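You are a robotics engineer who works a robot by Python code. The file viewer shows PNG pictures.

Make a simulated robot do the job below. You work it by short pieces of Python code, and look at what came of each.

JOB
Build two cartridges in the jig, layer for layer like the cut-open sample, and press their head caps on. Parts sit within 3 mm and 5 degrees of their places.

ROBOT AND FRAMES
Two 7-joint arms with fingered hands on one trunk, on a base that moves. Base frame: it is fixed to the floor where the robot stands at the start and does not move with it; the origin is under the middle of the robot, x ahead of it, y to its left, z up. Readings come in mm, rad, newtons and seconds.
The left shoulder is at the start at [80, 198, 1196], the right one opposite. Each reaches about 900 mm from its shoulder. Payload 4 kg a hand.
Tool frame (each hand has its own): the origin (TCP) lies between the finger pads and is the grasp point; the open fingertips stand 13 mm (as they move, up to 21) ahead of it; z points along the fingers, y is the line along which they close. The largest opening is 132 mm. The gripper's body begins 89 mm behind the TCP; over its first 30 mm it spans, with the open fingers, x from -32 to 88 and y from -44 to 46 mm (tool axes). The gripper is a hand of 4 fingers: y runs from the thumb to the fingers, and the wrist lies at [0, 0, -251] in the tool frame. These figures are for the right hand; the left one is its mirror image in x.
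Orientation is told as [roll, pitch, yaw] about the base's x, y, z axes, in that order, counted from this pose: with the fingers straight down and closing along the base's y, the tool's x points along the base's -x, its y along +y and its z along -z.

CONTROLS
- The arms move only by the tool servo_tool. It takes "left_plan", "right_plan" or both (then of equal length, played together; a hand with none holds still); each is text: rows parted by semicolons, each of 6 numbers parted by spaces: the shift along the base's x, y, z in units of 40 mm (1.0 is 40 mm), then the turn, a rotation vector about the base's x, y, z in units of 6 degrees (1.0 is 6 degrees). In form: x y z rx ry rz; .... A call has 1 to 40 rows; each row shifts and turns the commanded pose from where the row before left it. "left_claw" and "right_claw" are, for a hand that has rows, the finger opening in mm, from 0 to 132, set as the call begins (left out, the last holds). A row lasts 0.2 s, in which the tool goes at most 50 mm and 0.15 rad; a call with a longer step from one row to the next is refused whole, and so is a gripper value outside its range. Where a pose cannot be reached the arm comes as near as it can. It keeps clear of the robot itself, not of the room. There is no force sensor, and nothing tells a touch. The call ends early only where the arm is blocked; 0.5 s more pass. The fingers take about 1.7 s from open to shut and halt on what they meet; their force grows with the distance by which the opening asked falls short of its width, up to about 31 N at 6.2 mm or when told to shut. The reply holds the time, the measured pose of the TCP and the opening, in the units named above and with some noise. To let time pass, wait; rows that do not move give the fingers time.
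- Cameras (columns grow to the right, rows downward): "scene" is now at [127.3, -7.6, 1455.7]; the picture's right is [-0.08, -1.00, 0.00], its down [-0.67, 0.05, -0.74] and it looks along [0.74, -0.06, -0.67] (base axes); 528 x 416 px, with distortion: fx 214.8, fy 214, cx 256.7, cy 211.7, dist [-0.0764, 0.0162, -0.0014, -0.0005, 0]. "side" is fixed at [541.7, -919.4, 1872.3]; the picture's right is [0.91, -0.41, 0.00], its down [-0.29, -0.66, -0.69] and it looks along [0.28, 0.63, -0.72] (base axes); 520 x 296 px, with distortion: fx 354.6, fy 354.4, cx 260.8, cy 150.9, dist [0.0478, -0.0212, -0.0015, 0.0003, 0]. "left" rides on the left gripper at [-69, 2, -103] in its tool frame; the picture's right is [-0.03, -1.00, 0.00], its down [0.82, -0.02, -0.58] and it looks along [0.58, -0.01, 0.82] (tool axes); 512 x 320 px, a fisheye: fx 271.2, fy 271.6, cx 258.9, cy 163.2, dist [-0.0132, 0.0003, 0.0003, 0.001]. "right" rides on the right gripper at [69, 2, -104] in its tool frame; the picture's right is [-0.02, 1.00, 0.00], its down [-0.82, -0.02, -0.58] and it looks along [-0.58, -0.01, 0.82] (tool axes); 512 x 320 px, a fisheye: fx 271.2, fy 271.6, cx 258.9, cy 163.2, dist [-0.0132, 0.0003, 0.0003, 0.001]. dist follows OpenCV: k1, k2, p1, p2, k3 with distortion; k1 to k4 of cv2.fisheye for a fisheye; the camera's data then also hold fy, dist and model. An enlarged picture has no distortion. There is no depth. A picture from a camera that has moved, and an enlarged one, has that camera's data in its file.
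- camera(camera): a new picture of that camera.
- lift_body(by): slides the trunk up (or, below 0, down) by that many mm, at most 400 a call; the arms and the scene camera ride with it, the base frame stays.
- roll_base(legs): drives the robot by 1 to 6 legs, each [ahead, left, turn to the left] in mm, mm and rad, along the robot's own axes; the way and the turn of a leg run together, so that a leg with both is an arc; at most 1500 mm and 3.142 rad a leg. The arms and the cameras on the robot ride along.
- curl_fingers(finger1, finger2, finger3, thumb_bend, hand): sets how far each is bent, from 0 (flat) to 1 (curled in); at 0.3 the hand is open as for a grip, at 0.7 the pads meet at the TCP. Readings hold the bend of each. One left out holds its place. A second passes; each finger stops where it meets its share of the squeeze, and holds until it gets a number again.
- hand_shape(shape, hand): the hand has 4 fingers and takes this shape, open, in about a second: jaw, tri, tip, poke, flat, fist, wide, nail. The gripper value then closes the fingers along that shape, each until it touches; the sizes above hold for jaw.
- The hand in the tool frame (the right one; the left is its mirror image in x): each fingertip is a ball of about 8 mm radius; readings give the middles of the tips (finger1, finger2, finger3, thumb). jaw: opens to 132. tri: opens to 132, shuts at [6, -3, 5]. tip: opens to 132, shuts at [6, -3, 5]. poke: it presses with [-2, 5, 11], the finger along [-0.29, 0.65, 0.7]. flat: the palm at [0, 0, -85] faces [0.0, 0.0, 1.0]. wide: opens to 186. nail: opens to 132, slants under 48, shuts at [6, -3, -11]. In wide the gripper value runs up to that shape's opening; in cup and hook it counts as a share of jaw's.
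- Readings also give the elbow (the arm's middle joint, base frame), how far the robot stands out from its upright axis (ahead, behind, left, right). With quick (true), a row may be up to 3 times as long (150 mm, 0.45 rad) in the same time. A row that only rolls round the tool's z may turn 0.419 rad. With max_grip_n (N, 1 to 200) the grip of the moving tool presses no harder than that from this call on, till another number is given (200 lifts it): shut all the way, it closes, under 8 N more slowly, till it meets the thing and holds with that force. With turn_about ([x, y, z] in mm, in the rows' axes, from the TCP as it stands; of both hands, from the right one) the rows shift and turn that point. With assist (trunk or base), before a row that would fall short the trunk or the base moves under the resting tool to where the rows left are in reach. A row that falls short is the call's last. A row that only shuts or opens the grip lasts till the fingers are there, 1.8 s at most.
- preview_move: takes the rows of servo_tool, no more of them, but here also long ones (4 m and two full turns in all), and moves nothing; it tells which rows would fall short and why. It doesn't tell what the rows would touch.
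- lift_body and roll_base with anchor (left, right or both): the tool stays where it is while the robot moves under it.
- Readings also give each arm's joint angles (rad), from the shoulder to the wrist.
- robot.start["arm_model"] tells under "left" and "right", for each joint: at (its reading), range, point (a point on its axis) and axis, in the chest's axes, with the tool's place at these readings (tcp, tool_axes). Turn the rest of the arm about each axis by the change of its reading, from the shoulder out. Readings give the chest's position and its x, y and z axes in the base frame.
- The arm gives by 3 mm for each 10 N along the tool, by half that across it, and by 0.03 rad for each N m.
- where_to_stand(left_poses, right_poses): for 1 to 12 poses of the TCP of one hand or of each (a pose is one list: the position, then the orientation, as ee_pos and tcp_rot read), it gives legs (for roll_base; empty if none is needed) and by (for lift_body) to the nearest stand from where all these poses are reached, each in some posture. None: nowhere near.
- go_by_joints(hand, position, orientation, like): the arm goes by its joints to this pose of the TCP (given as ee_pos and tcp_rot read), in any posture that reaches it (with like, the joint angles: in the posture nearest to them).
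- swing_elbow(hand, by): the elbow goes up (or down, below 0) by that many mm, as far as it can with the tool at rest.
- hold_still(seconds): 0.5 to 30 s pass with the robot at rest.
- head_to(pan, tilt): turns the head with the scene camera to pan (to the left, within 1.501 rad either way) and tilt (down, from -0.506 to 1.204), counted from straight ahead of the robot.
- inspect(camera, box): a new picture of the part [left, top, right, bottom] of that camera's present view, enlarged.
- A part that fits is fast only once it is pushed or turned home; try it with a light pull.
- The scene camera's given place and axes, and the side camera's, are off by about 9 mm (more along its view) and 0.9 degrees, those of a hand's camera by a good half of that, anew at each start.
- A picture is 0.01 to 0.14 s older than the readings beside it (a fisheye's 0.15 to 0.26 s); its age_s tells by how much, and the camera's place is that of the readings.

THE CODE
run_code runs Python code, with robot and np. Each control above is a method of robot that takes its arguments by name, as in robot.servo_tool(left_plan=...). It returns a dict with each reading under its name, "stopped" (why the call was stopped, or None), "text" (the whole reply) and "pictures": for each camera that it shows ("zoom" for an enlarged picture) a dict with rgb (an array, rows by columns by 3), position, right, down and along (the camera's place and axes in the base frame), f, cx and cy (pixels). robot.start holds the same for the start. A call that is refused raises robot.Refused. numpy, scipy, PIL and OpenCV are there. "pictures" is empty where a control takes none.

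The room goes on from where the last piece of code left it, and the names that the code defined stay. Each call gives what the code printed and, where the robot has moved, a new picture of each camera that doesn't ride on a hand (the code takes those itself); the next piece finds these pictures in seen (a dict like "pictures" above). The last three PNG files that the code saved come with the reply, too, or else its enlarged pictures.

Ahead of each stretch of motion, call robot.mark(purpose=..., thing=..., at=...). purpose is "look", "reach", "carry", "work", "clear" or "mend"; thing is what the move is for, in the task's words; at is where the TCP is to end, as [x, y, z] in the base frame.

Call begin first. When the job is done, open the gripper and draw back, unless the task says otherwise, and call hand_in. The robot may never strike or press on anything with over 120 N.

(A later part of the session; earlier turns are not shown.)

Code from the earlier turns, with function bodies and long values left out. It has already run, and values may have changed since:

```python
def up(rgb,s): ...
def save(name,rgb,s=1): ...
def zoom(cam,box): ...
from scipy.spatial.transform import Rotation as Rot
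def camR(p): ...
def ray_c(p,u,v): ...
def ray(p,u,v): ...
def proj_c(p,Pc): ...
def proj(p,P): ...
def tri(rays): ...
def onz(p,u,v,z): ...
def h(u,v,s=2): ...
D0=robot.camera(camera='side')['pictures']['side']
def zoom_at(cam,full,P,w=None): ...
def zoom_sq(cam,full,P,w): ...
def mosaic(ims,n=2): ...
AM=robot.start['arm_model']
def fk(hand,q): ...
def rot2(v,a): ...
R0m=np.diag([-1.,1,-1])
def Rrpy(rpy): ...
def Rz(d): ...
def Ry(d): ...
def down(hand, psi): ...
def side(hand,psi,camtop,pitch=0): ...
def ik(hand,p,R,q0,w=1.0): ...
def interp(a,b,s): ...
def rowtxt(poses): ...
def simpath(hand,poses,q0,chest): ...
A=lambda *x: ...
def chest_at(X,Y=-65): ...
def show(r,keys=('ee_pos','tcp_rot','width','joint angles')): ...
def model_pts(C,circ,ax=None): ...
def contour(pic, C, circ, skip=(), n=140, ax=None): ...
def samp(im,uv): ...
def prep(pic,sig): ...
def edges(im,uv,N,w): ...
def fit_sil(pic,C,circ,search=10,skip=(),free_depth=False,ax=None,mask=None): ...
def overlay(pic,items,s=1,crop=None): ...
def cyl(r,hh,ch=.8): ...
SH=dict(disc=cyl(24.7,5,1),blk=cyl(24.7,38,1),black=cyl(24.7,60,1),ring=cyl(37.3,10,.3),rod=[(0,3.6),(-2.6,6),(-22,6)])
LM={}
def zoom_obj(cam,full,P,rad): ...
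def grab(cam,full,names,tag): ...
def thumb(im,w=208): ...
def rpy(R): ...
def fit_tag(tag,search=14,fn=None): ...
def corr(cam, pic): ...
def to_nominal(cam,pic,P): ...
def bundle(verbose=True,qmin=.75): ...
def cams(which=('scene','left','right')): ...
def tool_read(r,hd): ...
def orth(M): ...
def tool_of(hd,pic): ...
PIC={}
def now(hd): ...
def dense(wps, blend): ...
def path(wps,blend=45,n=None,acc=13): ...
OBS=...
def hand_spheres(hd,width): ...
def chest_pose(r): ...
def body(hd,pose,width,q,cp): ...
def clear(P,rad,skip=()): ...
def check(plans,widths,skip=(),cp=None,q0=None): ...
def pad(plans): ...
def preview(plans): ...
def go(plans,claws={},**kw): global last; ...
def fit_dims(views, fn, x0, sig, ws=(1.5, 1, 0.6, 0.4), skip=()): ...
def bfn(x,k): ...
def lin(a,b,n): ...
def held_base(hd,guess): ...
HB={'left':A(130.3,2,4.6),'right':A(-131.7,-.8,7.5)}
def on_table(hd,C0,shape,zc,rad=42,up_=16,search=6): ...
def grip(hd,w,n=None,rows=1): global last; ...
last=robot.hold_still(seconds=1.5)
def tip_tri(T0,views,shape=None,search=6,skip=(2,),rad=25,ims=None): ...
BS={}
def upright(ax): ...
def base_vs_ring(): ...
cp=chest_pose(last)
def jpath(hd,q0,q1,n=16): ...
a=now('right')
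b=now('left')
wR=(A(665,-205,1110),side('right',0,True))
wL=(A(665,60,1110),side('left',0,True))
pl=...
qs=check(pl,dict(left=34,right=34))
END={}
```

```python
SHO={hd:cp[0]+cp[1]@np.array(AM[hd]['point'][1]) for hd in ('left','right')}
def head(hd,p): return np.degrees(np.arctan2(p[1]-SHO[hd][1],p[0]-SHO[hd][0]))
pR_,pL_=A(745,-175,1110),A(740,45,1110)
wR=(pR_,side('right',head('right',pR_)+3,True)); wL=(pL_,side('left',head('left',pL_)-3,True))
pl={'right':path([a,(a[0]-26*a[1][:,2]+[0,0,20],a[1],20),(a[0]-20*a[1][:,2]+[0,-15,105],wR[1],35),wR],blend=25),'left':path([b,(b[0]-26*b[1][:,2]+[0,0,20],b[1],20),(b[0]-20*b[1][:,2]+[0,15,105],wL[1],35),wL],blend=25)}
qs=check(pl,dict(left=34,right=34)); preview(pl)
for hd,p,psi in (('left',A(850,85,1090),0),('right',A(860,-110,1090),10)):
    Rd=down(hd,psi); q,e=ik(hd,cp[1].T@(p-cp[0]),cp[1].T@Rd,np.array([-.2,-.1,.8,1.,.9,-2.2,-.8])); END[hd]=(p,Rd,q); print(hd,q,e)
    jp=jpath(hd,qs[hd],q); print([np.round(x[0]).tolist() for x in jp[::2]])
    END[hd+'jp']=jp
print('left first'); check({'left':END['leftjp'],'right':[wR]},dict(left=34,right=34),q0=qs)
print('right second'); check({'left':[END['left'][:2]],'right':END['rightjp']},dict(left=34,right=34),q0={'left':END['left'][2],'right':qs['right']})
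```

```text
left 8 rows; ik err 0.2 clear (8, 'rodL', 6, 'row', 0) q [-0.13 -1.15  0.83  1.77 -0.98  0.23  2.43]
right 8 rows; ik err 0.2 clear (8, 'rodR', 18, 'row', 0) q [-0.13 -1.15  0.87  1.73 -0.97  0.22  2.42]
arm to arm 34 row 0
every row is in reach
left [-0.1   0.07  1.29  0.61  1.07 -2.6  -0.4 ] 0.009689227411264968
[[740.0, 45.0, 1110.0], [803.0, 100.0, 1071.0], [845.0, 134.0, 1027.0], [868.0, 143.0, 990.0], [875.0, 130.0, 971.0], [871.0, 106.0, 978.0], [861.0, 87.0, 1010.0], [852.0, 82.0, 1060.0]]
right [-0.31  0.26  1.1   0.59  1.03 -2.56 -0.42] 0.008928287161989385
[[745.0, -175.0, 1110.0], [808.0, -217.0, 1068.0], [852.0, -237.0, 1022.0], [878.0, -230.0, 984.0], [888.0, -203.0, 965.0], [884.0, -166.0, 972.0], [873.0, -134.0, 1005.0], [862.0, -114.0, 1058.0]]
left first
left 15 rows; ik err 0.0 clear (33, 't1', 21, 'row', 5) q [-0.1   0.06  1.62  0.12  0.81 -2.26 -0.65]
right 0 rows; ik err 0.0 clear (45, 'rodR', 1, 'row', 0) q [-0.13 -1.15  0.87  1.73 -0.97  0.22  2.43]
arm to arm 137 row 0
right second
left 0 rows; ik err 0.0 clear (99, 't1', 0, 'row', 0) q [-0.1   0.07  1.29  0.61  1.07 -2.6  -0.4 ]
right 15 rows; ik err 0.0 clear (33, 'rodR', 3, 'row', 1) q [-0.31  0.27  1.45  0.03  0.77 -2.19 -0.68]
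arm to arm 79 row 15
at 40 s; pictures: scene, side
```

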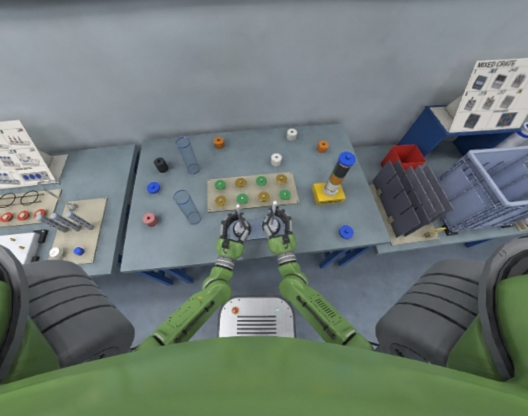

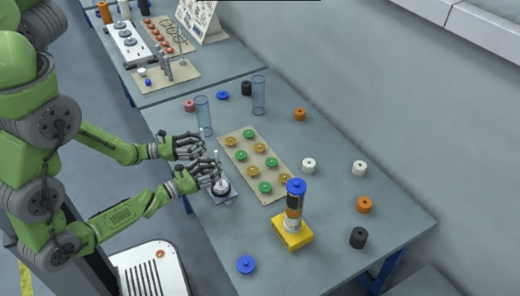

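```python
def Rp(hd,p,pitch,roll,dpsi=0): return Rz(head(hd,p)+dpsi)@Ry(-90+pitch)@Rz((0 if hd=='left' else 180)+roll)@R0m
def turn_down(hd,cur,sgn,end,Rend):
    m=1 if hd=='left' else -1
    p1=cur[0]-26*cur[1][:,2]+[0,0,20]; p2=cur[0]+[-12,22*m,112]; p3=A(790,end[1]*.6+p2[1]*.4+15*m,1100); p4=A(end[0]-10,end[1]+10*m,1060); p5=A(end[0],end[1],1000)
    w=[cur,(p1,cur[1],22),(p2,Rp(hd,p2,0,0),40),(p3,Rp(hd,p3,35,sgn*50)),(p4,Rp(hd,p4,70,sgn*125)),(p5,Rp(hd,p5,90,sgn*180)),(end,Rend)]
    return path(w,blend=40)
hovL=LM['g1'][0]+[-0,0,70]; hovR=LM['g3'][0]+[0,0,70]
for sgn in (1,-1):
    pl={'left':turn_down('left',b,sgn,hovL,down('left',-5)),'right':turn_down('right',a,-sgn,hovR,down('right',12))}
    print('sgn',sgn); check(pl,dict(left=60,right=60)); preview(pl)
    for hd in pl:
        q=np.array(last[hd+'_joint angles']); o=[]
        for p in pl[hd]: q,e=ik(hd,cp[1].T@(p[0]-cp[0]),cp[1].T@p[1],q); o.append(np.round(q[4:],1).tolist())
        print(hd,o[::2])
```

```text
sgn 1
left 33 rows; ik err 0.2 clear (16, 'rodL', 12, 'row', 4) q [-0.09  0.12  0.82  0.68  2.48  1.99  0.93]
right 32 rows; ik err 214.9 clear (16, 'rodR', 0, 'row', 4) q [-0.32  0.38  0.91  0.1   2.64  1.67  1.16]
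arm to arm 18 row 0
every row is in reach
left [[0.5, 0.7, 0.7], [0.6, 0.7, 0.6], [0.4, 0.2, 1.1], [1.9, 0.2, -0.2], [2.6, 0.4, -0.8], [2.8, 0.8, -1.0], [2.8, 1.1, -0.9], [2.7, 1.3, -0.7], [2.5, 1.5, -0.5], [2.5, 1.7, -0.4], [2.5, 1.9, -0.2], [2.5, 2.0, -0.1], [2.4, 2.1, 0.1], [2.3, 2.2, 0.3], [2.3, 2.2, 0.6], [2.4, 2.2, 0.8], [2.5, 2.0, 0.9]]
right [[0.6, 0.7, 0.7], [0.7, 0.6, 0.6], [0.6, 0.2, 0.9], [-0.4, -0.4, 2.4], [-0.1, -0.8, 2.5], [0.2, -1.2, 2.7], [0.4, -1.5, 3.0], [0.3, -1.1, 3.0], [0.5, -1.1, 3.0], [0.7, -1.1, 3.0], [0.9, -1.0, 3.0], [1.0, -0.9, 3.0], [1.2, -0.7, 3.0], [1.3, -0.3, 3.0], [2.5, 1.9, 0.9], [2.6, 1.7, 1.1], [2.6, 1.7, 1.2]]
sgn -1
left 32 rows; ik err 0.1 clear (9, 'rodL', 12, 'row', 6) q [-0.09  0.32  0.29  1.16  0.77 -2.2  -0.78]
right 32 rows; ik err 0.2 clear (10, 'rodR', 0, 'row', 7) q [-0.32  0.56  0.09  1.02  0.7  -2.07 -0.77]
arm to arm 18 row 0
left hand would fall short: row 5, 6, 7, 8, 9, 10, 11, 12, 14, 15, 16, 17, 18, 19, 20, 21, 22, 23, 24, 25, 26, 27, 28, 29 (row 5: the arm can't take that pose from this posture; short by 16.0 mm and 0.105 rad; another posture of the arm reaches the last pose; with assist the robot looks for a place from which the rows are in reach) | right hand would fall short: row 5 (row 5: the arm can't take that pose from this posture; short by 13.0 mm and 0.105 rad; another posture of the arm reaches the last pose; with assist the robot looks for a place from which the rows are in reach)
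left [[0.5, 0.7, 0.7], [0.6, 0.7, 0.6], [0.2, 0.2, 1.3], [0.7, -0.4, 0.8], [0.5, -0.8, 1.0], [0.4, -1.2, 1.1], [0.5, -1.5, 1.0], [0.7, -1.7, 0.8], [0.8, -1.9, 0.6], [0.9, -2.1, 0.5], [0.9, -2.3, 0.4], [0.9, -2.4, 0.2], [1.0, -2.5, -0.0], [1.0, -2.5, -0.2], [1.1, -2.6, -0.4], [0.9, -2.3, -0.7], [0.8, -2.2, -0.8]]
right [[0.6, 0.7, 0.7], [0.7, 0.6, 0.6], [0.2, 0.1, 1.2], [0.6, -0.4, 0.9], [0.5, -0.8, 1.0], [0.4, -1.2, 1.1], [0.5, -1.5, 1.0], [0.7, -1.7, 0.8], [0.8, -1.9, 0.7], [0.9, -2.1, 0.5], [0.9, -2.3, 0.4], [0.9, -2.3, 0.2], [1.0, -2.4, -0.0], [1.0, -2.4, -0.3], [1.0, -2.5, -0.5], [0.8, -2.2, -0.7], [0.7, -2.1, -0.8]]
at 40 s; pictures: scene, side
```

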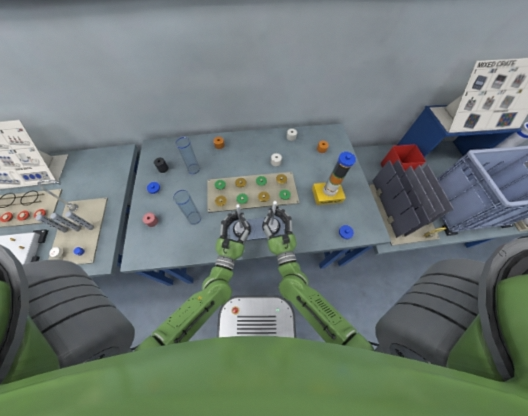

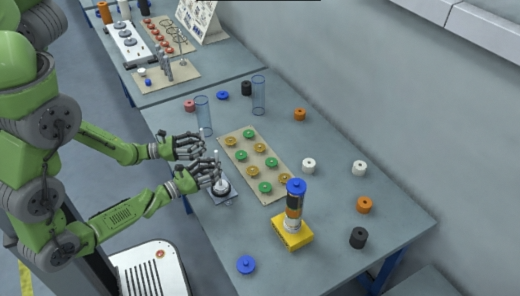

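```python
pR_,pL_=A(745,-160,1095),A(735,25,1095)
wR=(pR_,side('right',head('right',pR_)-3,True)); wL=(pL_,side('left',head('left',pL_)+3,True))
pl={'right':path([a,(a[0]-24*a[1][:,2]+[0,0,20],a[1],20),(a[0]-20*a[1][:,2]+[0,-5,110],wR[1],35),wR],blend=25),'left':path([b,(b[0]-24*b[1][:,2]+[0,0,20],b[1],20),(b[0]-20*b[1][:,2]+[0,5,110],wL[1],35),wL],blend=25)}
qs=check(pl,dict(left=34,right=34)); preview(pl)
for hd,p,psi in (('left',A(850,80,985),-5),('right',A(865,-110,985),12)):
    Rd=down(hd,psi); q,e=ik(hd,cp[1].T@(p-cp[0]),cp[1].T@Rd,np.array([-.2,-.1,1.1,.6,.9,-2.2,-.8])); END[hd]=(p,Rd,q); print(hd,q,e)
    jp=jpath(hd,qs[hd],q,21); print([np.round(x[0]).tolist() for x in jp[::2]])
    END[hd+'jp']=jp
print('left first'); check({'left':END['leftjp'],'right':[wR]},dict(left=34,right=34),q0=qs)
print('right second'); check({'left':[END['left'][:2]],'right':END['rightjp']},dict(left=34,right=34),q0={'left':END['left'][2],'right':qs['right']})
```

```text
left 7 rows; ik err 0.0 clear (8, 'rodL', 6, 'row', 0) q [-0.39 -1.02  0.64  1.84  0.92  0.22  0.54]
right 7 rows; ik err 0.0 clear (8, 'rodR', 18, 'row', 0) q [-0.37 -0.92  0.52  1.9   1.14  0.19  0.35]
arm to arm 34 row 0
every row is in reach
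left [-0.11  0.03  1.1   0.62  0.77 -2.19 -0.77] 0.0010232926165966894
[[735.0, 25.0, 1095.0], [760.0, -19.0, 1065.0], [781.0, -55.0, 1034.0], [799.0, -79.0, 1004.0], [814.0, -92.0, 978.0], [826.0, -92.0, 957.0], [836.0, -79.0, 942.0], [843.0, -53.0, 936.0], [848.0, -17.0, 940.0], [850.0, 28.0, 956.0], [850.0, 80.0, 985.0]]
right [-0.3   0.24  0.95  0.52  0.73 -2.12 -0.76] 0.004643455646335702
[[745.0, -160.0, 1095.0], [770.0, -104.0, 1069.0], [791.0, -57.0, 1040.0], [807.0, -19.0, 1011.0], [820.0, 6.0, 983.0], [830.0, 18.0, 960.0], [839.0, 15.0, 943.0], [847.0, -0.0, 935.0], [854.0, -28.0, 938.0], [860.0, -65.0, 954.0], [865.0, -110.0, 985.0]]
left first
left 20 rows; ik err 0.0 clear (-25, 'rodL', 24, 'row', 7) q [-0.11  0.11  0.83  0.91  0.88 -2.35 -0.66]
right 0 rows; ik err 0.0 clear (28, 'rodR', 1, 'row', 0) q [-0.37 -0.92  0.52  1.9   1.14  0.19  0.35]
arm to arm 11 row 8
right second
left 0 rows; ik err 0.0 clear (52, 't1', 3, 'row', 0) q [-0.11  0.03  1.1   0.62  0.77 -2.19 -0.77]
right 20 rows; ik err 0.0 clear (-15, 'rodL', 26, 'row', 10) q [-0.3   0.32  0.66  0.84  0.83 -2.29 -0.65]
arm to arm -5 row 10
at 40 s; pictures: scene, side
```

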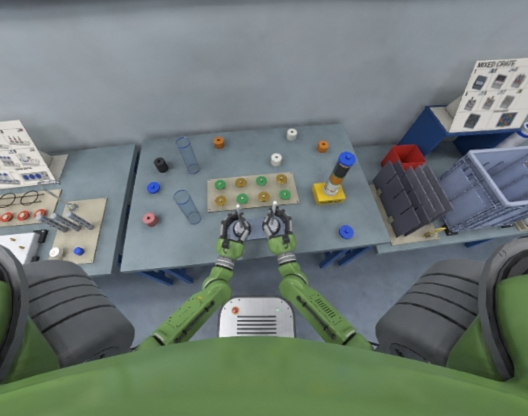

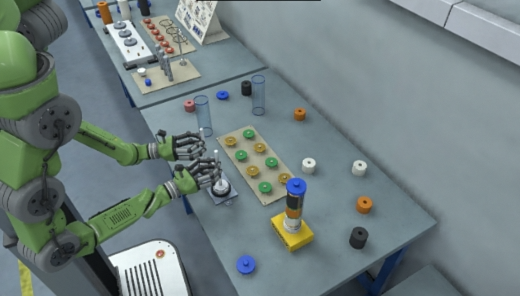

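```python
pR_,pL_=A(745,-175,1115),A(735,40,1115)
wR=(pR_,side('right',head('right',pR_)-2,True)); wL=(pL_,side('left',head('left',pL_)+2,True))
pl={'right':path([a,(a[0]-24*a[1][:,2]+[0,0,20],a[1],20),(a[0]-20*a[1][:,2]+[0,-5,110],wR[1],35),wR],blend=25),'left':path([b,(b[0]-24*b[1][:,2]+[0,0,20],b[1],20),(b[0]-20*b[1][:,2]+[0,5,110],wL[1],35),wL],blend=25)}
qs=check(pl,dict(left=34,right=34)); preview(pl); plW=pl
for hd,p,sg in (('left',A(800,100,1125),-1),('right',A(800,-190,1125),1)):
    Rd=Rp(hd,p,48,sg*100); q,e=ik(hd,cp[1].T@(p-cp[0]),cp[1].T@Rd,np.array([-.2,-.8,1.1,1.4,.5,-1.7,-.2])); END[hd]=(p,Rd,q); print(hd,q,e)
    jp=jpath(hd,qs[hd],q,13); print([np.round(x[0]).tolist() for x in jp[::2]])
    END[hd+'jp']=jp
print('left first'); check({'left':END['leftjp'],'right':[wR]},dict(left=34,right=34),q0=qs)
print('right second'); q2=check({'left':[END['left'][:2]],'right':END['rightjp']},dict(left=34,right=34),q0={'left':END['left'][2],'right':qs['right']})
p2={'left':path([END['left'][:2],(A(850,85,1040),down('left',-5)),(hovL,down('left',-5))]),'right':path([END['right'][:2],(A(868,-115,1040),down('right',12)),(hovR,down('right',12))])}
check(p2,dict(left=56,right=56),q0={hd:END[hd][2] for hd in ('left','right')})
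```

```text
left 8 rows; ik err 0.0 clear (8, 'rodL', 6, 'row', 0) q [-0.32 -1.06  0.66  1.91  1.01  0.15  0.49]
right 8 rows; ik err 0.0 clear (8, 'rodR', 18, 'row', 0) q [-0.3  -1.    0.61  1.92  1.25  0.13  0.26]
arm to arm 34 row 0
every row is in reach
left [-0.07 -0.86  1.34  1.65  0.51 -1.68  0.33] 0.004233144946037258
[[735.0, 40.0, 1115.0], [754.0, -6.0, 1127.0], [768.0, -32.0, 1128.0], [782.0, -34.0, 1121.0], [794.0, -11.0, 1114.0], [802.0, 35.0, 1113.0], [800.0, 100.0, 1125.0]]
right [-0.17 -0.83  1.34  1.62  0.51 -1.68  0.33] 0.004553052201361404
[[745.0, -175.0, 1115.0], [760.0, -118.0, 1138.0], [769.0, -79.0, 1142.0], [777.0, -66.0, 1133.0], [788.0, -82.0, 1121.0], [797.0, -125.0, 1115.0], [800.0, -190.0, 1125.0]]
left first
left 12 rows; ik err 0.0 clear (42, 'rodL', 15, 'row', 7) q [-0.07 -0.88  1.36  1.64  0.5  -1.67  0.33]
right 0 rows; ik err 0.0 clear (49, 'rodR', 1, 'row', 0) q [-0.3  -1.    0.61  1.92  1.25  0.12  0.26]
arm to arm 63 row 5
right second
left 0 rows; ik err 0.0 clear (105, 't1', 12, 'row', 0) q [-0.07 -0.86  1.34  1.65  0.51 -1.68  0.33]
right 12 rows; ik err 0.0 clear (47, 'rodR', 2, 'row', 9) q [-0.17 -0.86  1.38  1.59  0.5  -1.66  0.32]
arm to arm 73 row 5
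left 17 rows; ik err 0.0 clear (43, 't1', 3, 'row', 14) q [-0.09  0.13  0.77  0.73  0.67 -2.02 -0.89]
right 17 rows; ik err 0.0 clear (41, 'rodR', 26, 'row', 15) q [-0.32  0.38  0.6   0.58  0.61 -1.91 -0.86]
arm to arm 65 row 17
at 40 s; pictures: scene, side
```

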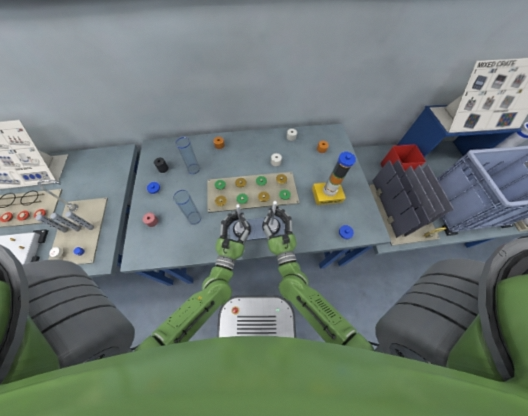

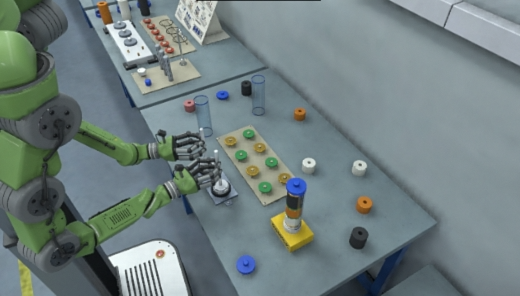

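```python
a=now('right'); b=now('left')
wR=(pR_,side('right',head('right',pR_)-2,True,-7)); wL=(pL_,side('left',head('left',pL_)+2,True,-7))
pl={'right':[a]*3+path([a,(a[0]-24*a[1][:,2]+[0,0,20],a[1],20),(a[0]-20*a[1][:,2]+[0,-5,112],side('right',14,True),35),wR],blend=25),'left':[b]*3+path([b,(b[0]-24*b[1][:,2]+[0,0,20],b[1],20),(b[0]-20*b[1][:,2]+[0,5,112],side('left',-15,True),35),wL],blend=25)}
qs=check(pl,dict(left=34,right=34))
if preview(pl):
    robot.mark(purpose='clear',thing='cartridge bases',at=wR[0].tolist())
    go(pl,dict(left=36,right=36))
    S8=robot.camera(camera='scene')['pictures']['scene']; cp=chest_pose(last)
    for hd in ('left','right'):
        END[hd+'jp']=jpath(hd,np.array(last[hd+'_joint angles']),END[hd][2],13); print([np.round(x[0]).tolist() for x in END[hd+'jp'][::2]])
    check({'left':END['leftjp']},{}); check({'left':[END['left'][:2]],'right':END['rightjp']},{},q0={'left':END['left'][2],'right':last['right_joint angles']})
    save('a.png',zoom_sq('side',D0,A(730,-68,930),60)['rgb'],2)
```

```text
left 11 rows; ik err 0.0 clear (8, 'rodL', 6, 'row', 0) q [-0.32 -0.9   0.43  1.94  0.38  0.29  1.05]
right 11 rows; ik err 0.0 clear (8, 'rodR', 18, 'row', 0) q [-0.3  -0.75  0.22  2.05  0.48  0.23  0.97]
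arm to arm 34 row 0
every row is in reach
t 44.1 stopped None chest z 1416.4
  right [ 745.37 -175.97 1113.7 ] err [ 0.37 -0.97 -1.3 ] rot err mrad [-4.91  5.78 -5.12] w 36.5 q [-0.309, -0.761, 0.23, 2.061, 0.581, 0.225, 0.867]
  left [ 735.59   39.77 1112.1 ] err [ 0.59 -0.23 -2.9 ] rot err mrad [-0.17  3.49 -2.74] w 35.1 q [-0.318, -0.808, 0.265, 2.042, 0.426, 0.25, 1.018]
[[734.0, 39.0, 1112.0], [762.0, 14.0, 1102.0], [784.0, 2.0, 1094.0], [799.0, 5.0, 1090.0], [807.0, 23.0, 1091.0], [807.0, 55.0, 1101.0], [798.0, 99.0, 1121.0]]
[[742.0, -175.0, 1114.0], [766.0, -137.0, 1108.0], [784.0, -113.0, 1100.0], [796.0, -107.0, 1095.0], [803.0, -119.0, 1094.0], [805.0, -148.0, 1102.0], [798.0, -191.0, 1121.0]]
left 12 rows; ik err 0.0 clear (16, 'rodL', 15, 'row', 4) q [-0.07 -0.58  0.97  1.89  0.6  -1.88  0.43]
arm to arm 92 row 4
left 0 rows; ik err 0.0 clear (105, 't1', 12, 'row', 0) q [-0.07 -0.86  1.35  1.65  0.52 -1.69  0.34]
right 12 rows; ik err 0.0 clear (19, 'rodR', 3, 'row', 7) q [-0.17 -0.53  0.94  1.88  0.61 -1.9   0.44]
arm to arm 90 row 7
at 44 s; pictures: scene, side, a.png
```

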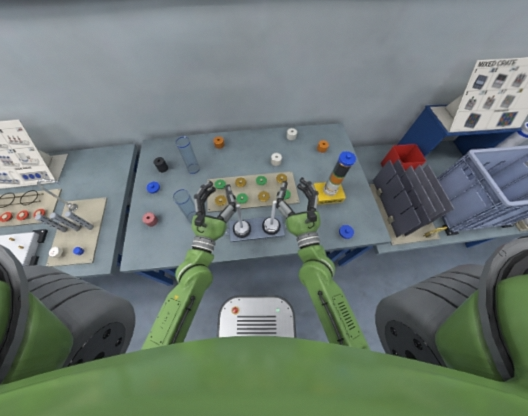

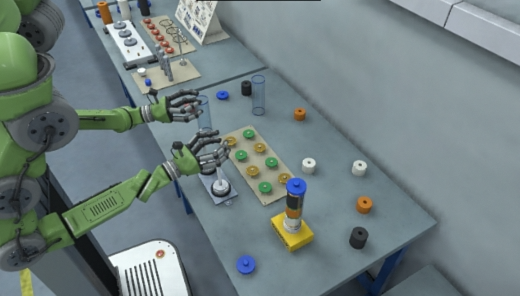

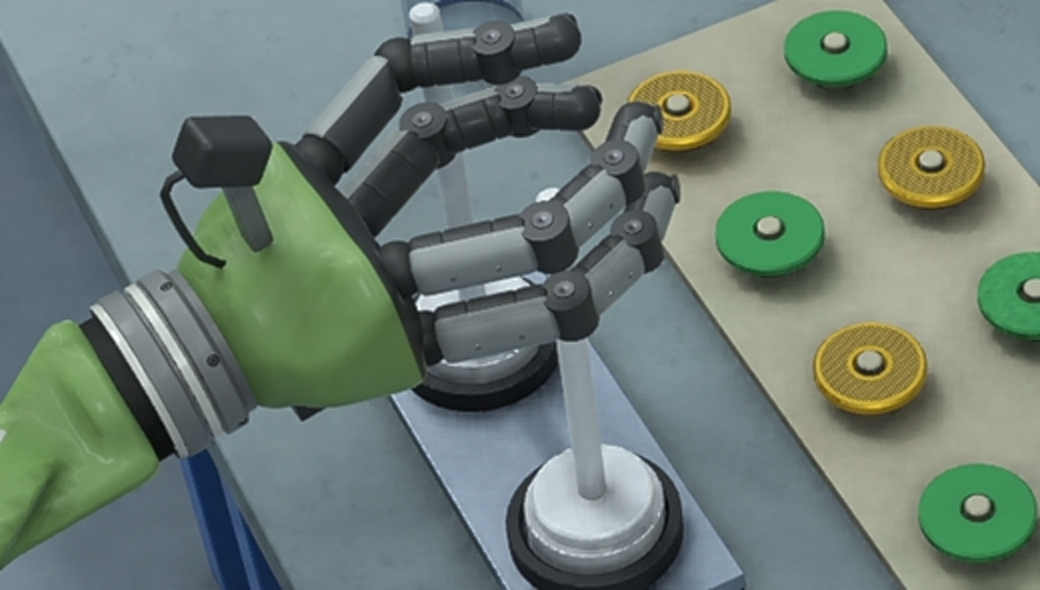

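```python
_hs=hand_spheres
def hand_spheres(hd,width):
    m=1 if hd=='right' else -1
    return np.vstack([_hs(hd,width),[(-45*m,0,-150,24)]])
for hd,p,sg in (('left',A(800,105,1155),-1),('right',A(800,-195,1155),1)):
    Rd=Rp(hd,p,45,sg*100); q,e=ik(hd,cp[1].T@(p-cp[0]),cp[1].T@Rd,np.array([-.2,-.7,1.1,1.6,.5,-1.7,.3])); END[hd]=(p,Rd,q); print(hd,q,e)
    END[hd+'jp']=jpath(hd,np.array(last[hd+'_joint angles']),q,13)
check({'left':END['leftjp']},{}); check({'left':[END['left'][:2]],'right':END['rightjp']},{},q0={'left':END['left'][2],'right':last['right_joint angles']})
for hd in ('left','right'):
    robot.mark(purpose='reach',thing='gold mesh disc',at=END[hd][0].tolist())
    last=robot.go_by_joints(hand=hd,position=END[hd][0].tolist(),orientation=rpy(END[hd][1]).tolist(),like=END[hd][2].tolist()); show(last)
    if last['stopped']: break
hovL=LM['g1'][0]+[0,0,60]; hovR=LM['g3'][0]+[0,0,60]
pl={'left':path([now('left'),(A(852,85,1050),down('left',-5)),(hovL,down('left',-5))]),'right':path([now('right'),(A(870,-115,1050),down('right',12)),(hovR,down('right',12))])}
check(pl,dict(left=56,right=56)); preview(pl)
```

```text
left [-0.06 -0.77  1.25  1.78  0.56 -1.79  0.38] 0.001959137952539131
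right [-0.16 -0.74  1.26  1.75  0.56 -1.79  0.38] 0.0017460790751512
left 12 rows; ik err 0.0 clear (30, 'rodL', 15, 'row', 3) q [-0.06 -0.57  1.01  1.93  0.63 -1.93  0.45]
arm to arm 92 row 4
left 0 rows; ik err 0.0 clear (131, 't1', 12, 'row', 0) q [-0.06 -0.77  1.25  1.78  0.56 -1.79  0.38]
right 12 rows; ik err 0.0 clear (39, 'rodR', 3, 'row', 2) q [-0.16 -0.52  0.98  1.93  0.63 -1.95  0.46]
arm to arm 94 row 7
t 47.4 stopped None base [295.4, -65.8, -0.011] chest [295.2, -63.0, 1424.7]
left [799.8, 105.1, 1154.9] [0.775, 0.123, -1.767] 35.0 [-0.061, -0.611, 1.018, 1.936, 0.607, -1.892, 0.429]
right [746.5, -176.0, 1114.6] [3.096, 1.456, 0.138] 36.5 [-0.307, -0.745, 0.206, 2.056, 0.536, 0.236, 0.908]
t 50.4 stopped None base [295.4, -65.8, -0.011] chest [295.7, -62.0, 1423.6]
left [800.6, 105.7, 1154.7] [0.775, 0.123, -1.767] 35.0 [-0.061, -0.613, 1.016, 1.937, 0.607, -1.89, 0.428]
right [802.4, -196.3, 1155.3] [0.773, -0.124, -1.301] 36.4 [-0.164, -0.536, 0.958, 1.944, 0.618, -1.925, 0.454]
left 18 rows; ik err 0.0 clear (43, 't1', 3, 'row', 15) q [-0.09  0.24  0.45  0.99  0.71 -2.09 -0.85]
right 18 rows; ik err 0.0 clear (41, 'rodR', 26, 'row', 16) q [-0.32  0.49  0.28  0.84  0.64 -1.97 -0.83]
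arm to arm 65 row 18
every row is in reach
at 50 s; pictures: scene, side
```

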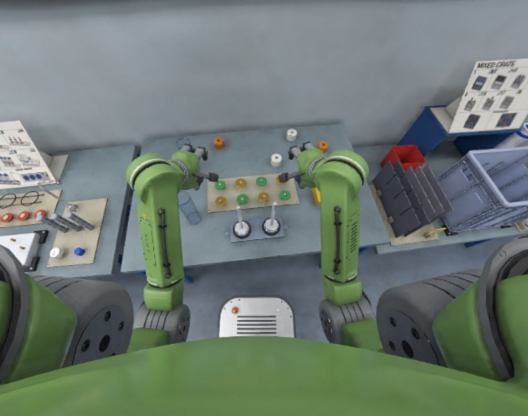

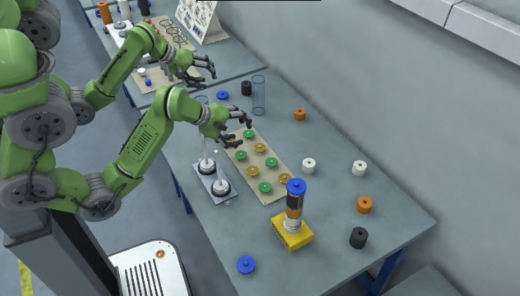

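```python
S9=seen['scene']
LM['rodLj']=(A(724.5,-7.7,1037.7),'rod'); LM['rodRj']=(A(736.6,-128,1037.7),'rod')
for k in ('rodLj','rodRj'):
    P=tip_tri(LM[k][0],[('scene',S9),('side',D0),('left',PIC['left']),('right',PIC['right'])]); LM[k]=(P,'rod')
robot.mark(purpose='reach',thing='gold mesh discs',at=hovR.tolist())
pl={hd:p+[p[-1]] for hd,p in pl.items()}
go(pl,dict(left=52,right=52)); print(last['left_fingertips'],last['right_fingertips'],last['left_elbow'],last['right_elbow'])
save('a.png',mosaic([PIC['left']['rgb'],PIC['right']['rgb']],1),2)
```

```text
scene q 1.00 dr -0.08
   side q 0.42 dr -0.59
   scene q 0.97 dr -0.06
   side q 0.94 dr 0.11
  tri [ 736.75 -127.64 1037.45] [0.11 0.11]
t 55.4 stopped None chest z 1424.1
  left [855.97  88.76 905.07] err [0.95 3.26 0.31] rot err mrad [-1.73 -0.83  2.47] w 51.0 q [-0.087, 0.213, 0.499, 0.979, 0.71, -2.082, -0.852]
  right [ 872.53 -101.36  903.13] err [-1.41 -0.98 -1.64] rot err mrad [3.98 3.23 0.18] w 51.9 q [-0.316, 0.435, 0.347, 0.841, 0.656, -1.983, -0.819]
[[-17.9, 34.0, 5.3], [18.5, 34.1, 4.9], [18.2, -34.6, 5.3], [-19.5, -33.9, 5.0]] [[18.2, 34.1, 6.0], [-18.3, 34.0, 5.8], [-17.7, -34.2, 4.8], [18.3, -34.7, 4.4]] [548.4, 118.2, 1155.3] [576.6, -193.9, 1179.6]
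at 55 s; pictures: scene, side, a.png
```

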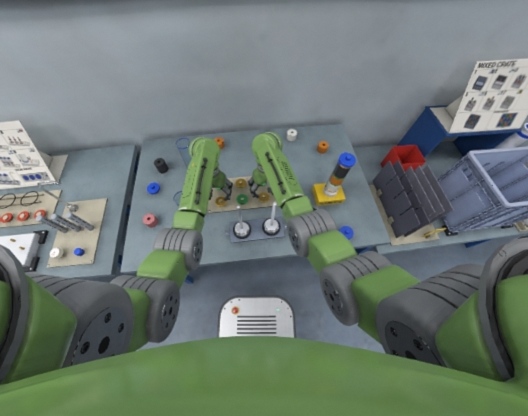

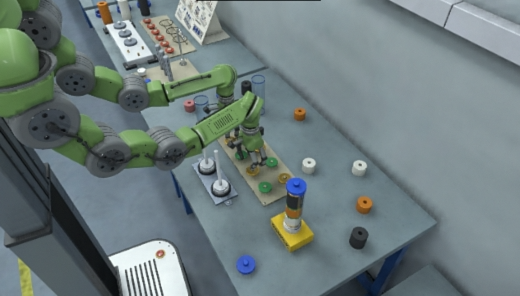

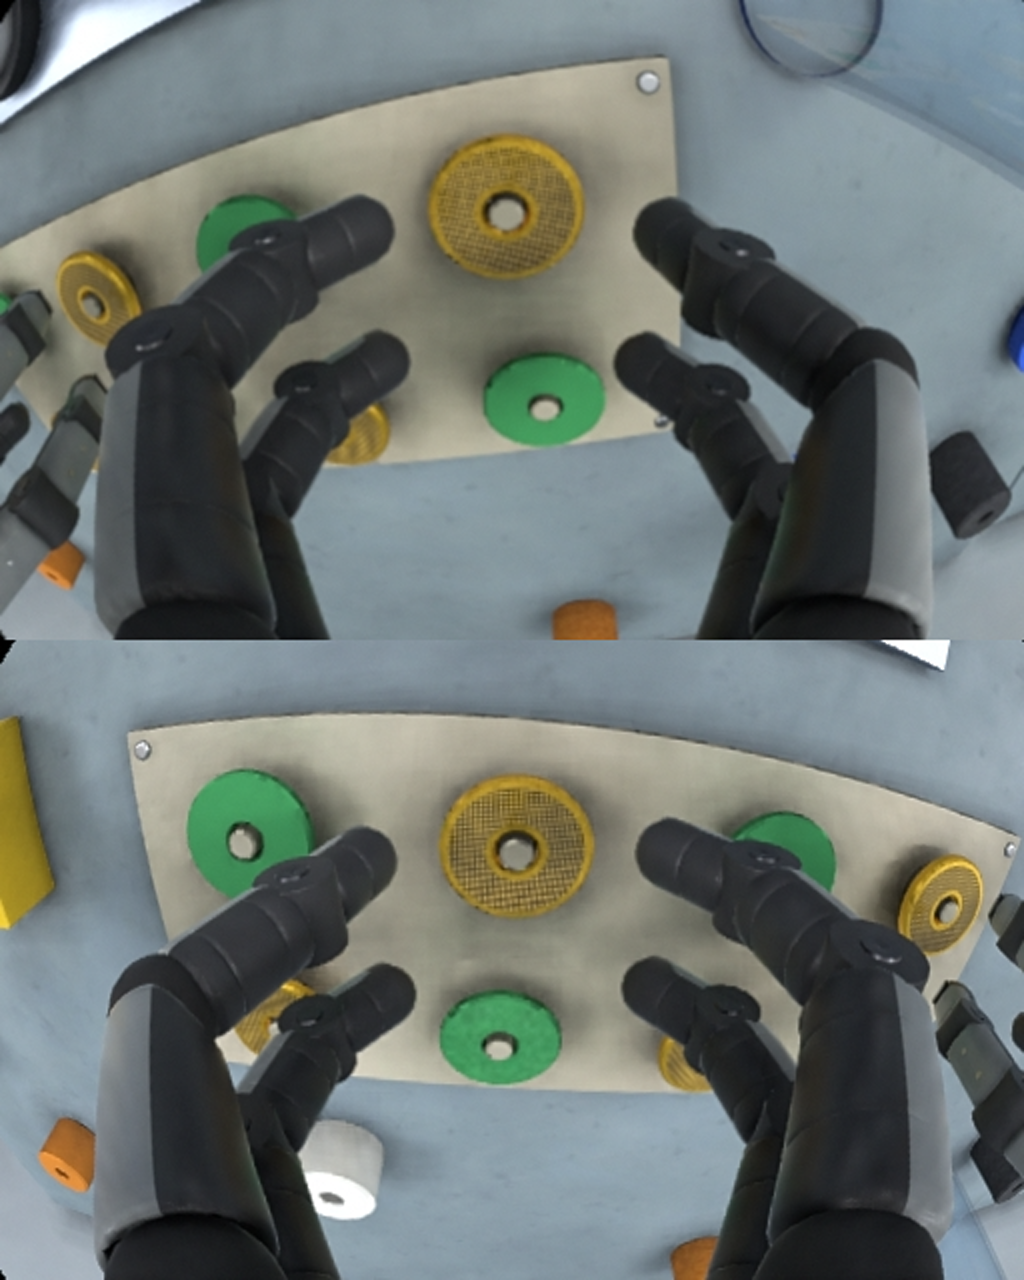

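```python
grab('left',PIC['left'],['g1','n1','g3','kL'],'l10'); grab('right',PIC['right'],['g3','n3','g1','n4','o1'],'r10')
fit_tag('l10',5,'a.png'); fit_tag('r10',5,'b.png'); bundle()
```

```text
l10 g1 [1.27 0.5  0.5 ] 1.0 -0.03
l10 n1 [1.02 0.24 0.95] 1.0 0.06
l10 g3 [1.21 0.2  0.42] 0.81 0.21
l10 kL [ 1.35 -0.05  2.11] 0.89 -0.1
r10 g3 [ 0.32 -0.25  0.11] 1.0 -0.31
r10 n3 [-0.28 -0.34 -0.31] 1.0 -0.11
r10 g1 [ 1.07 -1.24 -1.21] 0.87 -0.01
r10 n4 [ 0.21  0.49 -0.14] 0.81 -0.1
r10 o1 [ 0.15  0.31 -0.22] 0.81 -0.08
scene rot deg [ 0.04 -0.03  0.15] mm [2.46 2.45 3.17] sd [0.62 0.69 1.01]
side rot deg [ 0.03 -0.03  0.18] mm [1.27 5.34 4.39] sd [1.52 1.14 1.15]
left rot deg [-0.2  -0.1   0.74] mm [ 0.74 -0.84  2.34] sd [0.28 0.36 0.88]
right rot deg [-0.23  0.33  0.09] mm [-0.87  1.26  2.03] sd [0.22 0.29 0.87]
g1 [855.88  85.77 844.26] [0.63 0.2  0.65]
g2 [949.76   1.8  844.41] [0.65 0.19 0.65]
g3 [ 874.58 -100.34  844.38] [0.63 0.16 0.65]
g4 [ 968.56 -184.43  844.44] [0.65 0.19 0.65]
kL [1050.83  382.31  851.8 ] [0.84 0.48 0.72]
kR [1067.62 -507.86  851.64] [0.78 0.39 0.72]
n1 [940.65  94.47 844.41] [0.67 0.21 0.65]
n2 [865.28  -6.72 844.42] [0.67 0.22 0.66]
n3 [958.   -91.27 844.49] [0.65 0.17 0.65]
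n4 [ 883.97 -192.73  844.37] [0.63 0.18 0.65]
o1 [1165.1  -405.3   841.92] [0.73 0.32 0.66]
o2 [1197.16  117.75  841.91] [0.8  0.25 0.67]
pink [768.46 377.16 841.85] [0.7  0.46 0.67]
ringL [724.59  -8.08 837.61] [0.63 0.2  0.67]
ringR [ 736.57 -127.29  837.61] [0.62 0.17 0.67]
rodA [1037.56 -303.68 1027.78] [0.73 0.25 0.64]
rodB [1241.02  -15.21 1027.81] [0.84 0.26 0.65]
w1 [1082.02 -166.08  841.93] [0.69 0.2  0.66]
w2 [1251.01 -256.15  841.93] [0.75 0.26 0.67]
rms 0.166 worst [('s1', 'n2', np.float64(0.53)), ('s7', 'n1', np.float64(0.42)), ('d', 'n2', np.float64(0.35)), ('s0', 'g3', np.float64(0.33))]
{'l10': ([0.5, -0.3, -0.6], [0.04, -0.4, 0.13]), 'l2': ([-0.5, -0.4, 1.5], [-0.69, 0.29, 0.88]), 'l4': ([0.2, 0.2, -0.3], [0.27, -0.48, -0.14]), 'l7': ([-0.1, 0.5, 0.0], [0.17, 0.65, -0.83]), 'r1': ([0.0, -0.1, -0.3], [-0.18, -0.03, 0.01]), 'r10': ([0.1, 0.7, 0.3], [0.05, 0.39, -0.66]), 'r2': ([-0.2, -0.0, -0.1], [-0.1, 0.03, 0.04]), 'r4': ([0.3, 0.0, -0.0], [0.04, -0.36, -0.01]), 'r7': ([-0.3, -0.4, 0.1], [0.2, -0.0, 0.58]), 's0': ([0.2, -0.1, -0.2], [0.04, -0.12, -0.04]), 's1': ([-0.1, 0.1, 0.2], [-0.02, -0.01, 0.02]), 's2': ([-0.0, 0.1, 0.1], [0.03, 0.04, -0.02]), 's7': ([-0.0, -0.1, -0.1], [-0.04, 0.09, 0.04])}
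at 55 s; pictures: a.png, b.png
```

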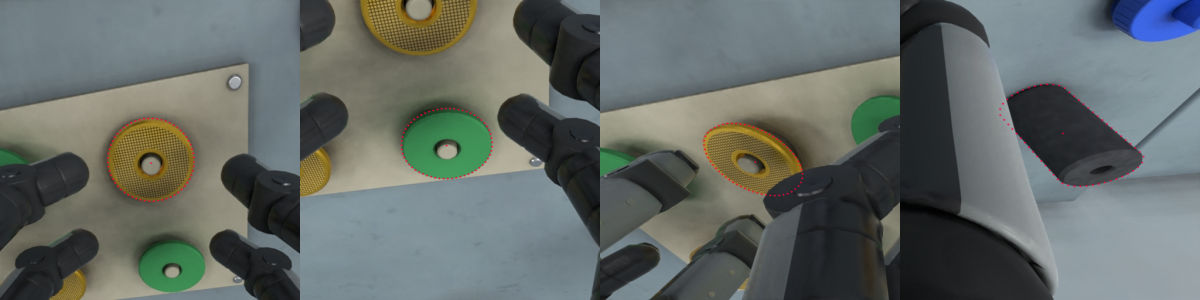

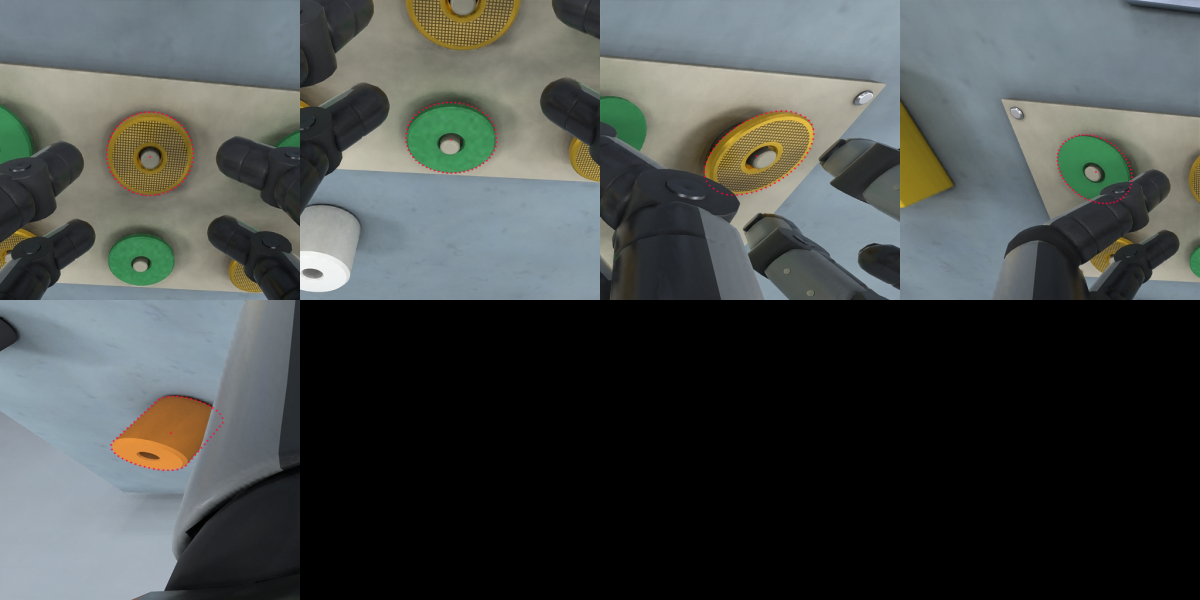

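```python
def locate(hd,C0,shape,rad=34,search=5,zc=None,free=False,ims=None,ax=None,mask=None,skip=(),quiet=False):
    # place of a part from the hand camera: on the level zc, or by its size
    t,R=tool_of(hd,PIC[hd]); c=corr(hd,zoom_obj(hd,PIC[hd],np.array(C0,float),rad)); C,q,dr=fit_sil(c,C0,shape,search,skip,ax=ax,mask=mask)
    if free: C,q,_=fit_sil(c,C,shape,0,skip,free_depth=True,ax=ax,mask=mask)
    else:
        zc=C0[2] if zc is None else zc; C=c['position']+(C-c['position'])*(zc-c['position'][2])/(C[2]-c['position'][2])
    if not quiet: print('  ',hd,'free' if free else 'level','at',C,'d',C-C0,'q %.2f dr %.2f'%(q,dr),'in tool',R.T@(C-t))
    if ims is not None: ims.append(overlay(c,[(C,shape,skip,ax)]))
    return C,R.T@(C-t),q
PSI={'left':-5,'right':12}; TG={'left':'g1','right':'g3'}; pl={}
for hd in TG:
    a=now(hd); C,_,_=locate(hd,LM[TG[hd]][0],SH['disc']); Rd=down(hd,PSI[hd]); g=C+[0,0,4.2]
    p=path([a,(g+[0,0,20],Rd,20),(g,Rd,8)],blend=10); pl[hd]=p+[p[-1]]
go(pl); ims=[]
for hd in TG:
    locate(hd,LM[TG[hd]][0],SH['disc'],ims=ims); locate(hd,LM[TG[hd]][0],SH['disc'],free=True)
ims.append(zoom_sq('side',D0,LM['g3'][0]+[0,0,5],16)['rgb'])
save('a.png',mosaic(ims,3))
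```

```text
left level at [856.3   85.85 844.26] d [0.42 0.08 0.  ] q 1.00 dr 0.04 in tool [ 0.51  2.77 60.81]
   right level at [ 874.31 -100.49  844.38] d [-0.28 -0.15  0.  ] q 1.00 dr -0.14 in tool [-2.05  0.21 58.75]
t 56.8 stopped None chest z 1424.1
  left [856.56  84.37 848.44] err [ 0.26 -1.49 -0.02] rot err mrad [-4.08  1.18  1.7 ] w 51.0 q [-0.094, 0.291, 0.349, 0.885, 0.588, -1.845, -0.97]
  right [ 873.26 -101.41  850.54] err [-1.04 -0.91  1.96] rot err mrad [ 2.33  1.3  -2.45] w 51.9 q [-0.318, 0.541, 0.187, 0.717, 0.532, -1.731, -0.939]
   left level at [855.63  84.52 844.26] d [-0.25 -1.25  0.  ] q 0.97 dr -0.19 in tool [-0.94 -0.09  4.18]
   left free at [856.35  84.45 843.04] d [ 0.47 -1.32 -1.22] q 0.98 dr -0.19 in tool [-0.22 -0.09  5.4 ]
   right level at [ 873.03 -102.29  844.38] d [-1.56 -1.95  0.  ] q 1.00 dr 0.13 in tool [ 0.41 -0.83  6.16]
   right free at [ 873.16 -102.27  844.22] d [-1.42 -1.92 -0.16] q 1.00 dr 0.13 in tool [ 0.27 -0.83  6.32]
at 57 s; pictures: scene, side, a.png
```

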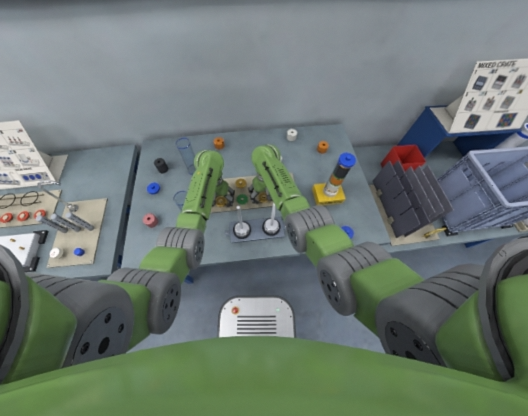

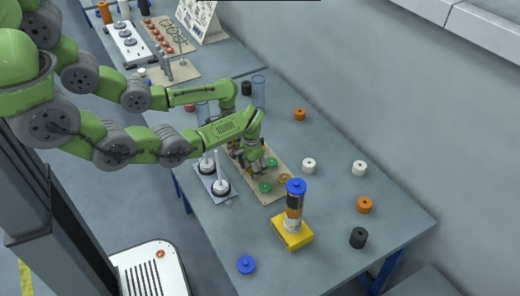

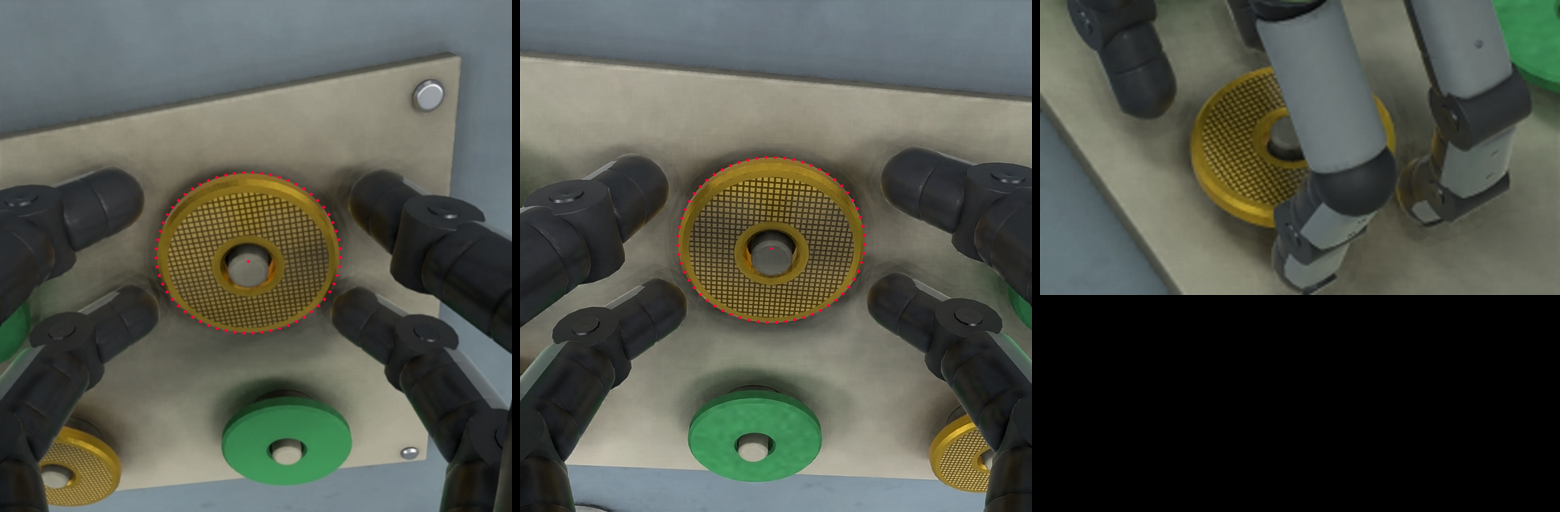

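```python
pl={}
for hd,it in (('left',A(-.6,-.1,4.8)),('right',A(.3,-.8,6.2))):
    t,R=now(hd); e=(t+R@(it-[0,0,4.2]),R); pl[hd]=[(t,R)]+[e]*6
go(pl,dict(left=0,right=0),max_grip_n=6); ims=[]
print(last['left_fingertips'],last['right_fingertips'])
for hd in TG:
    locate(hd,LM[TG[hd]][0],SH['disc'],ims=ims); locate(hd,LM[TG[hd]][0],SH['disc'],free=True)
ims.append(zoom_sq('side',D0,LM['g3'][0]+[0,0,5],16)['rgb'])
save('a.png',mosaic(ims,3))
```

```text
t 58.3 stopped None chest z 1424.1
  left [855.34  84.88 846.23] err [-0.63  0.36 -1.61] rot err mrad [-0.55  0.21 -0.5 ] w 32.2 q [-0.094, 0.288, 0.351, 0.888, 0.586, -1.843, -0.97]
  right [ 872.29 -102.34  847.72] err [-0.84 -0.1  -0.82] rot err mrad [-1.21 -1.35  1.31] w 33.4 q [-0.318, 0.541, 0.18, 0.714, 0.527, -1.719, -0.944]
[[-18.1, 25.2, 4.8], [18.9, 24.3, 4.9], [18.2, -23.5, 5.2], [-19.2, -22.9, 5.0]] [[17.8, 23.3, 4.2], [-18.0, 23.2, 4.7], [-17.7, -25.9, 4.9], [19.0, -25.2, 5.8]]
   left level at [854.86  83.88 844.26] d [-1.02 -1.89  0.  ] q 0.82 dr 0.00 in tool [-0.39  1.02  1.97]
   left free at [855.17  83.86 843.79] d [-0.71 -1.92 -0.47] q 0.84 dr -0.01 in tool [-0.08  1.02  2.44]
   right level at [ 871.72 -103.16  844.38] d [-2.86 -2.82  0.  ] q 0.76 dr 0.40 in tool [ 0.72 -0.69  3.34]
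   right free at [ 871.44 -103.23  844.99] d [-3.14 -2.89  0.61] q 0.75 dr 0.40 in tool [ 1.01 -0.7   2.73]
at 58 s; pictures: scene, side, a.png
```

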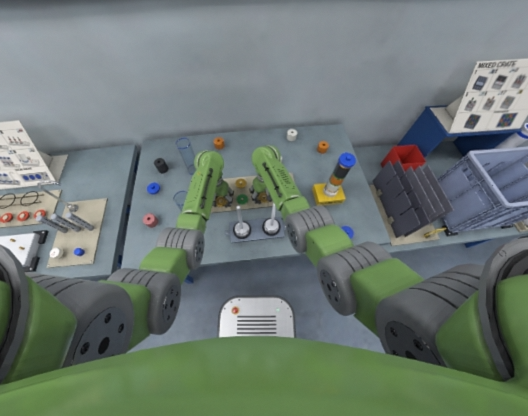

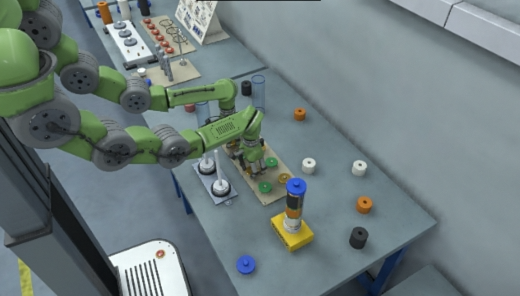

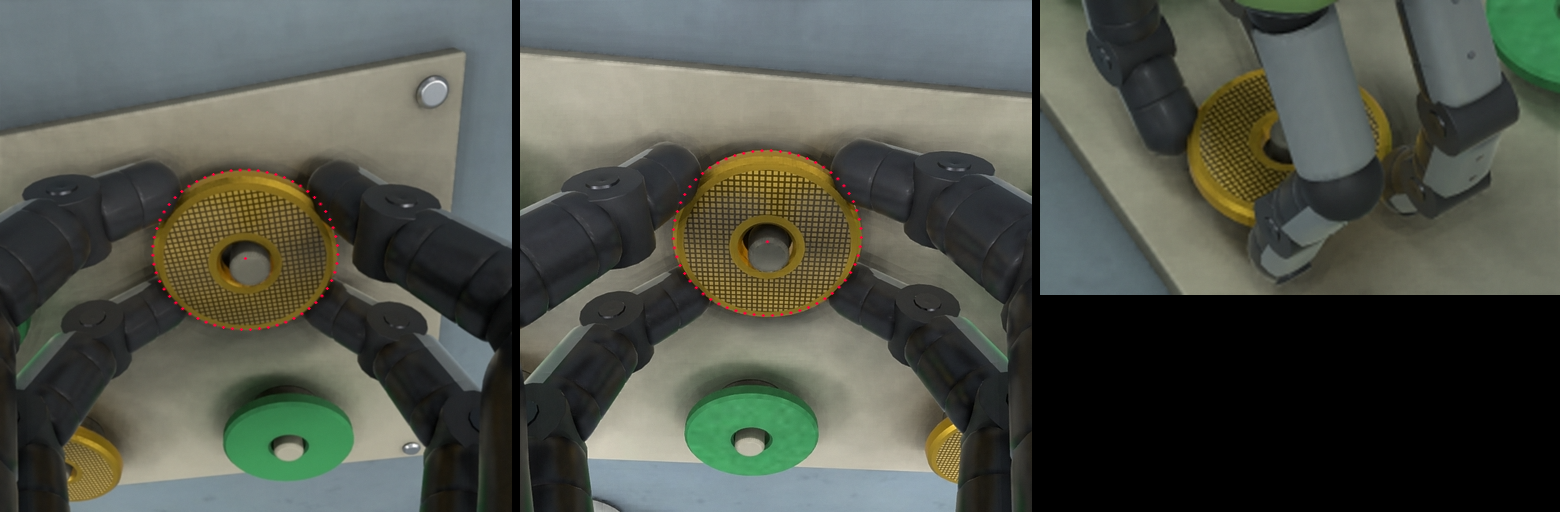

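```python
locate('left',LM['n1'][0],SH['disc']); locate('right',LM['n3'][0],SH['disc'])
pl={}
for hd in TG:
    t,R=now(hd); p=path([(t,R),(t+[0,0,12],R,8),(t+[0,0,45],R,20)],blend=3); pl[hd]=p+[p[-1]]
robot.mark(purpose='carry',thing='gold mesh discs',at=pl['right'][-1][0].tolist())
go(pl); ims=[]; HELD={}
for hd in TG:
    t,R=tool_of(hd,PIC[hd]); _,HELD[hd],_=locate(hd,t+R@A(0,0,3),SH['disc'],free=True,ims=ims)
locate('left',LM['n1'][0],SH['disc']); locate('right',LM['n3'][0],SH['disc'])
print(last['left_fingertips'],last['right_fingertips'])
ims.append(zoom_sq('side',D0,t,16)['rgb'])
save('a.png',mosaic(ims,3))
```

```text
left level at [938.99  93.44 844.41] d [-1.66 -1.03  0.  ] q 0.99 dr 0.13 in tool [ 82.61 -15.73   1.66]
   right level at [956.39 -93.69 844.49] d [-1.61 -2.42  0.  ] q 1.00 dr 0.32 in tool [-84.07  -8.93   3.25]
t 59.6 stopped None chest z 1420.7
  left [855.2   83.46 893.36] err [-0.14 -1.41  2.13] rot err mrad [ 1.41 -3.42  2.05] w 32.3 q [-0.096, 0.218, 0.485, 0.958, 0.686, -2.039, -0.869]
  right [ 873.36 -100.72  892.49] err [ 1.07  1.62 -0.23] rot err mrad [ 3.03 -0.54 -1.32] w 33.2 q [-0.318, 0.457, 0.307, 0.831, 0.632, -1.937, -0.84]
   left free at [855.09  82.26 890.91] d [-0.11 -1.2   0.56] q 0.83 dr 0.09 in tool [-0.01  1.2   2.44]
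   right free at [ 872.52 -101.35  889.52] d [-0.84 -0.64  0.03] q 0.76 dr 0.08 in tool [ 0.96 -0.46  2.97]
   left level at [941.55  92.62 844.41] d [ 0.89 -1.85  0.  ] q 0.72 dr 0.05 in tool [ 85.16 -16.52  49.1 ]
   right level at [956.35 -92.44 844.49] d [-1.65 -1.17  0.  ] q 0.87 dr 0.07 in tool [-82.85  -9.14  48.09]
[[-18.1, 25.2, 4.8], [18.9, 24.3, 4.9], [18.2, -23.5, 5.2], [-19.6, -21.7, 5.1]] [[17.8, 23.3, 4.2], [-18.0, 23.2, 4.7], [-17.7, -25.9, 4.9], [18.7, -24.1, 4.5]]
at 60 s; pictures: scene, side, a.png
```

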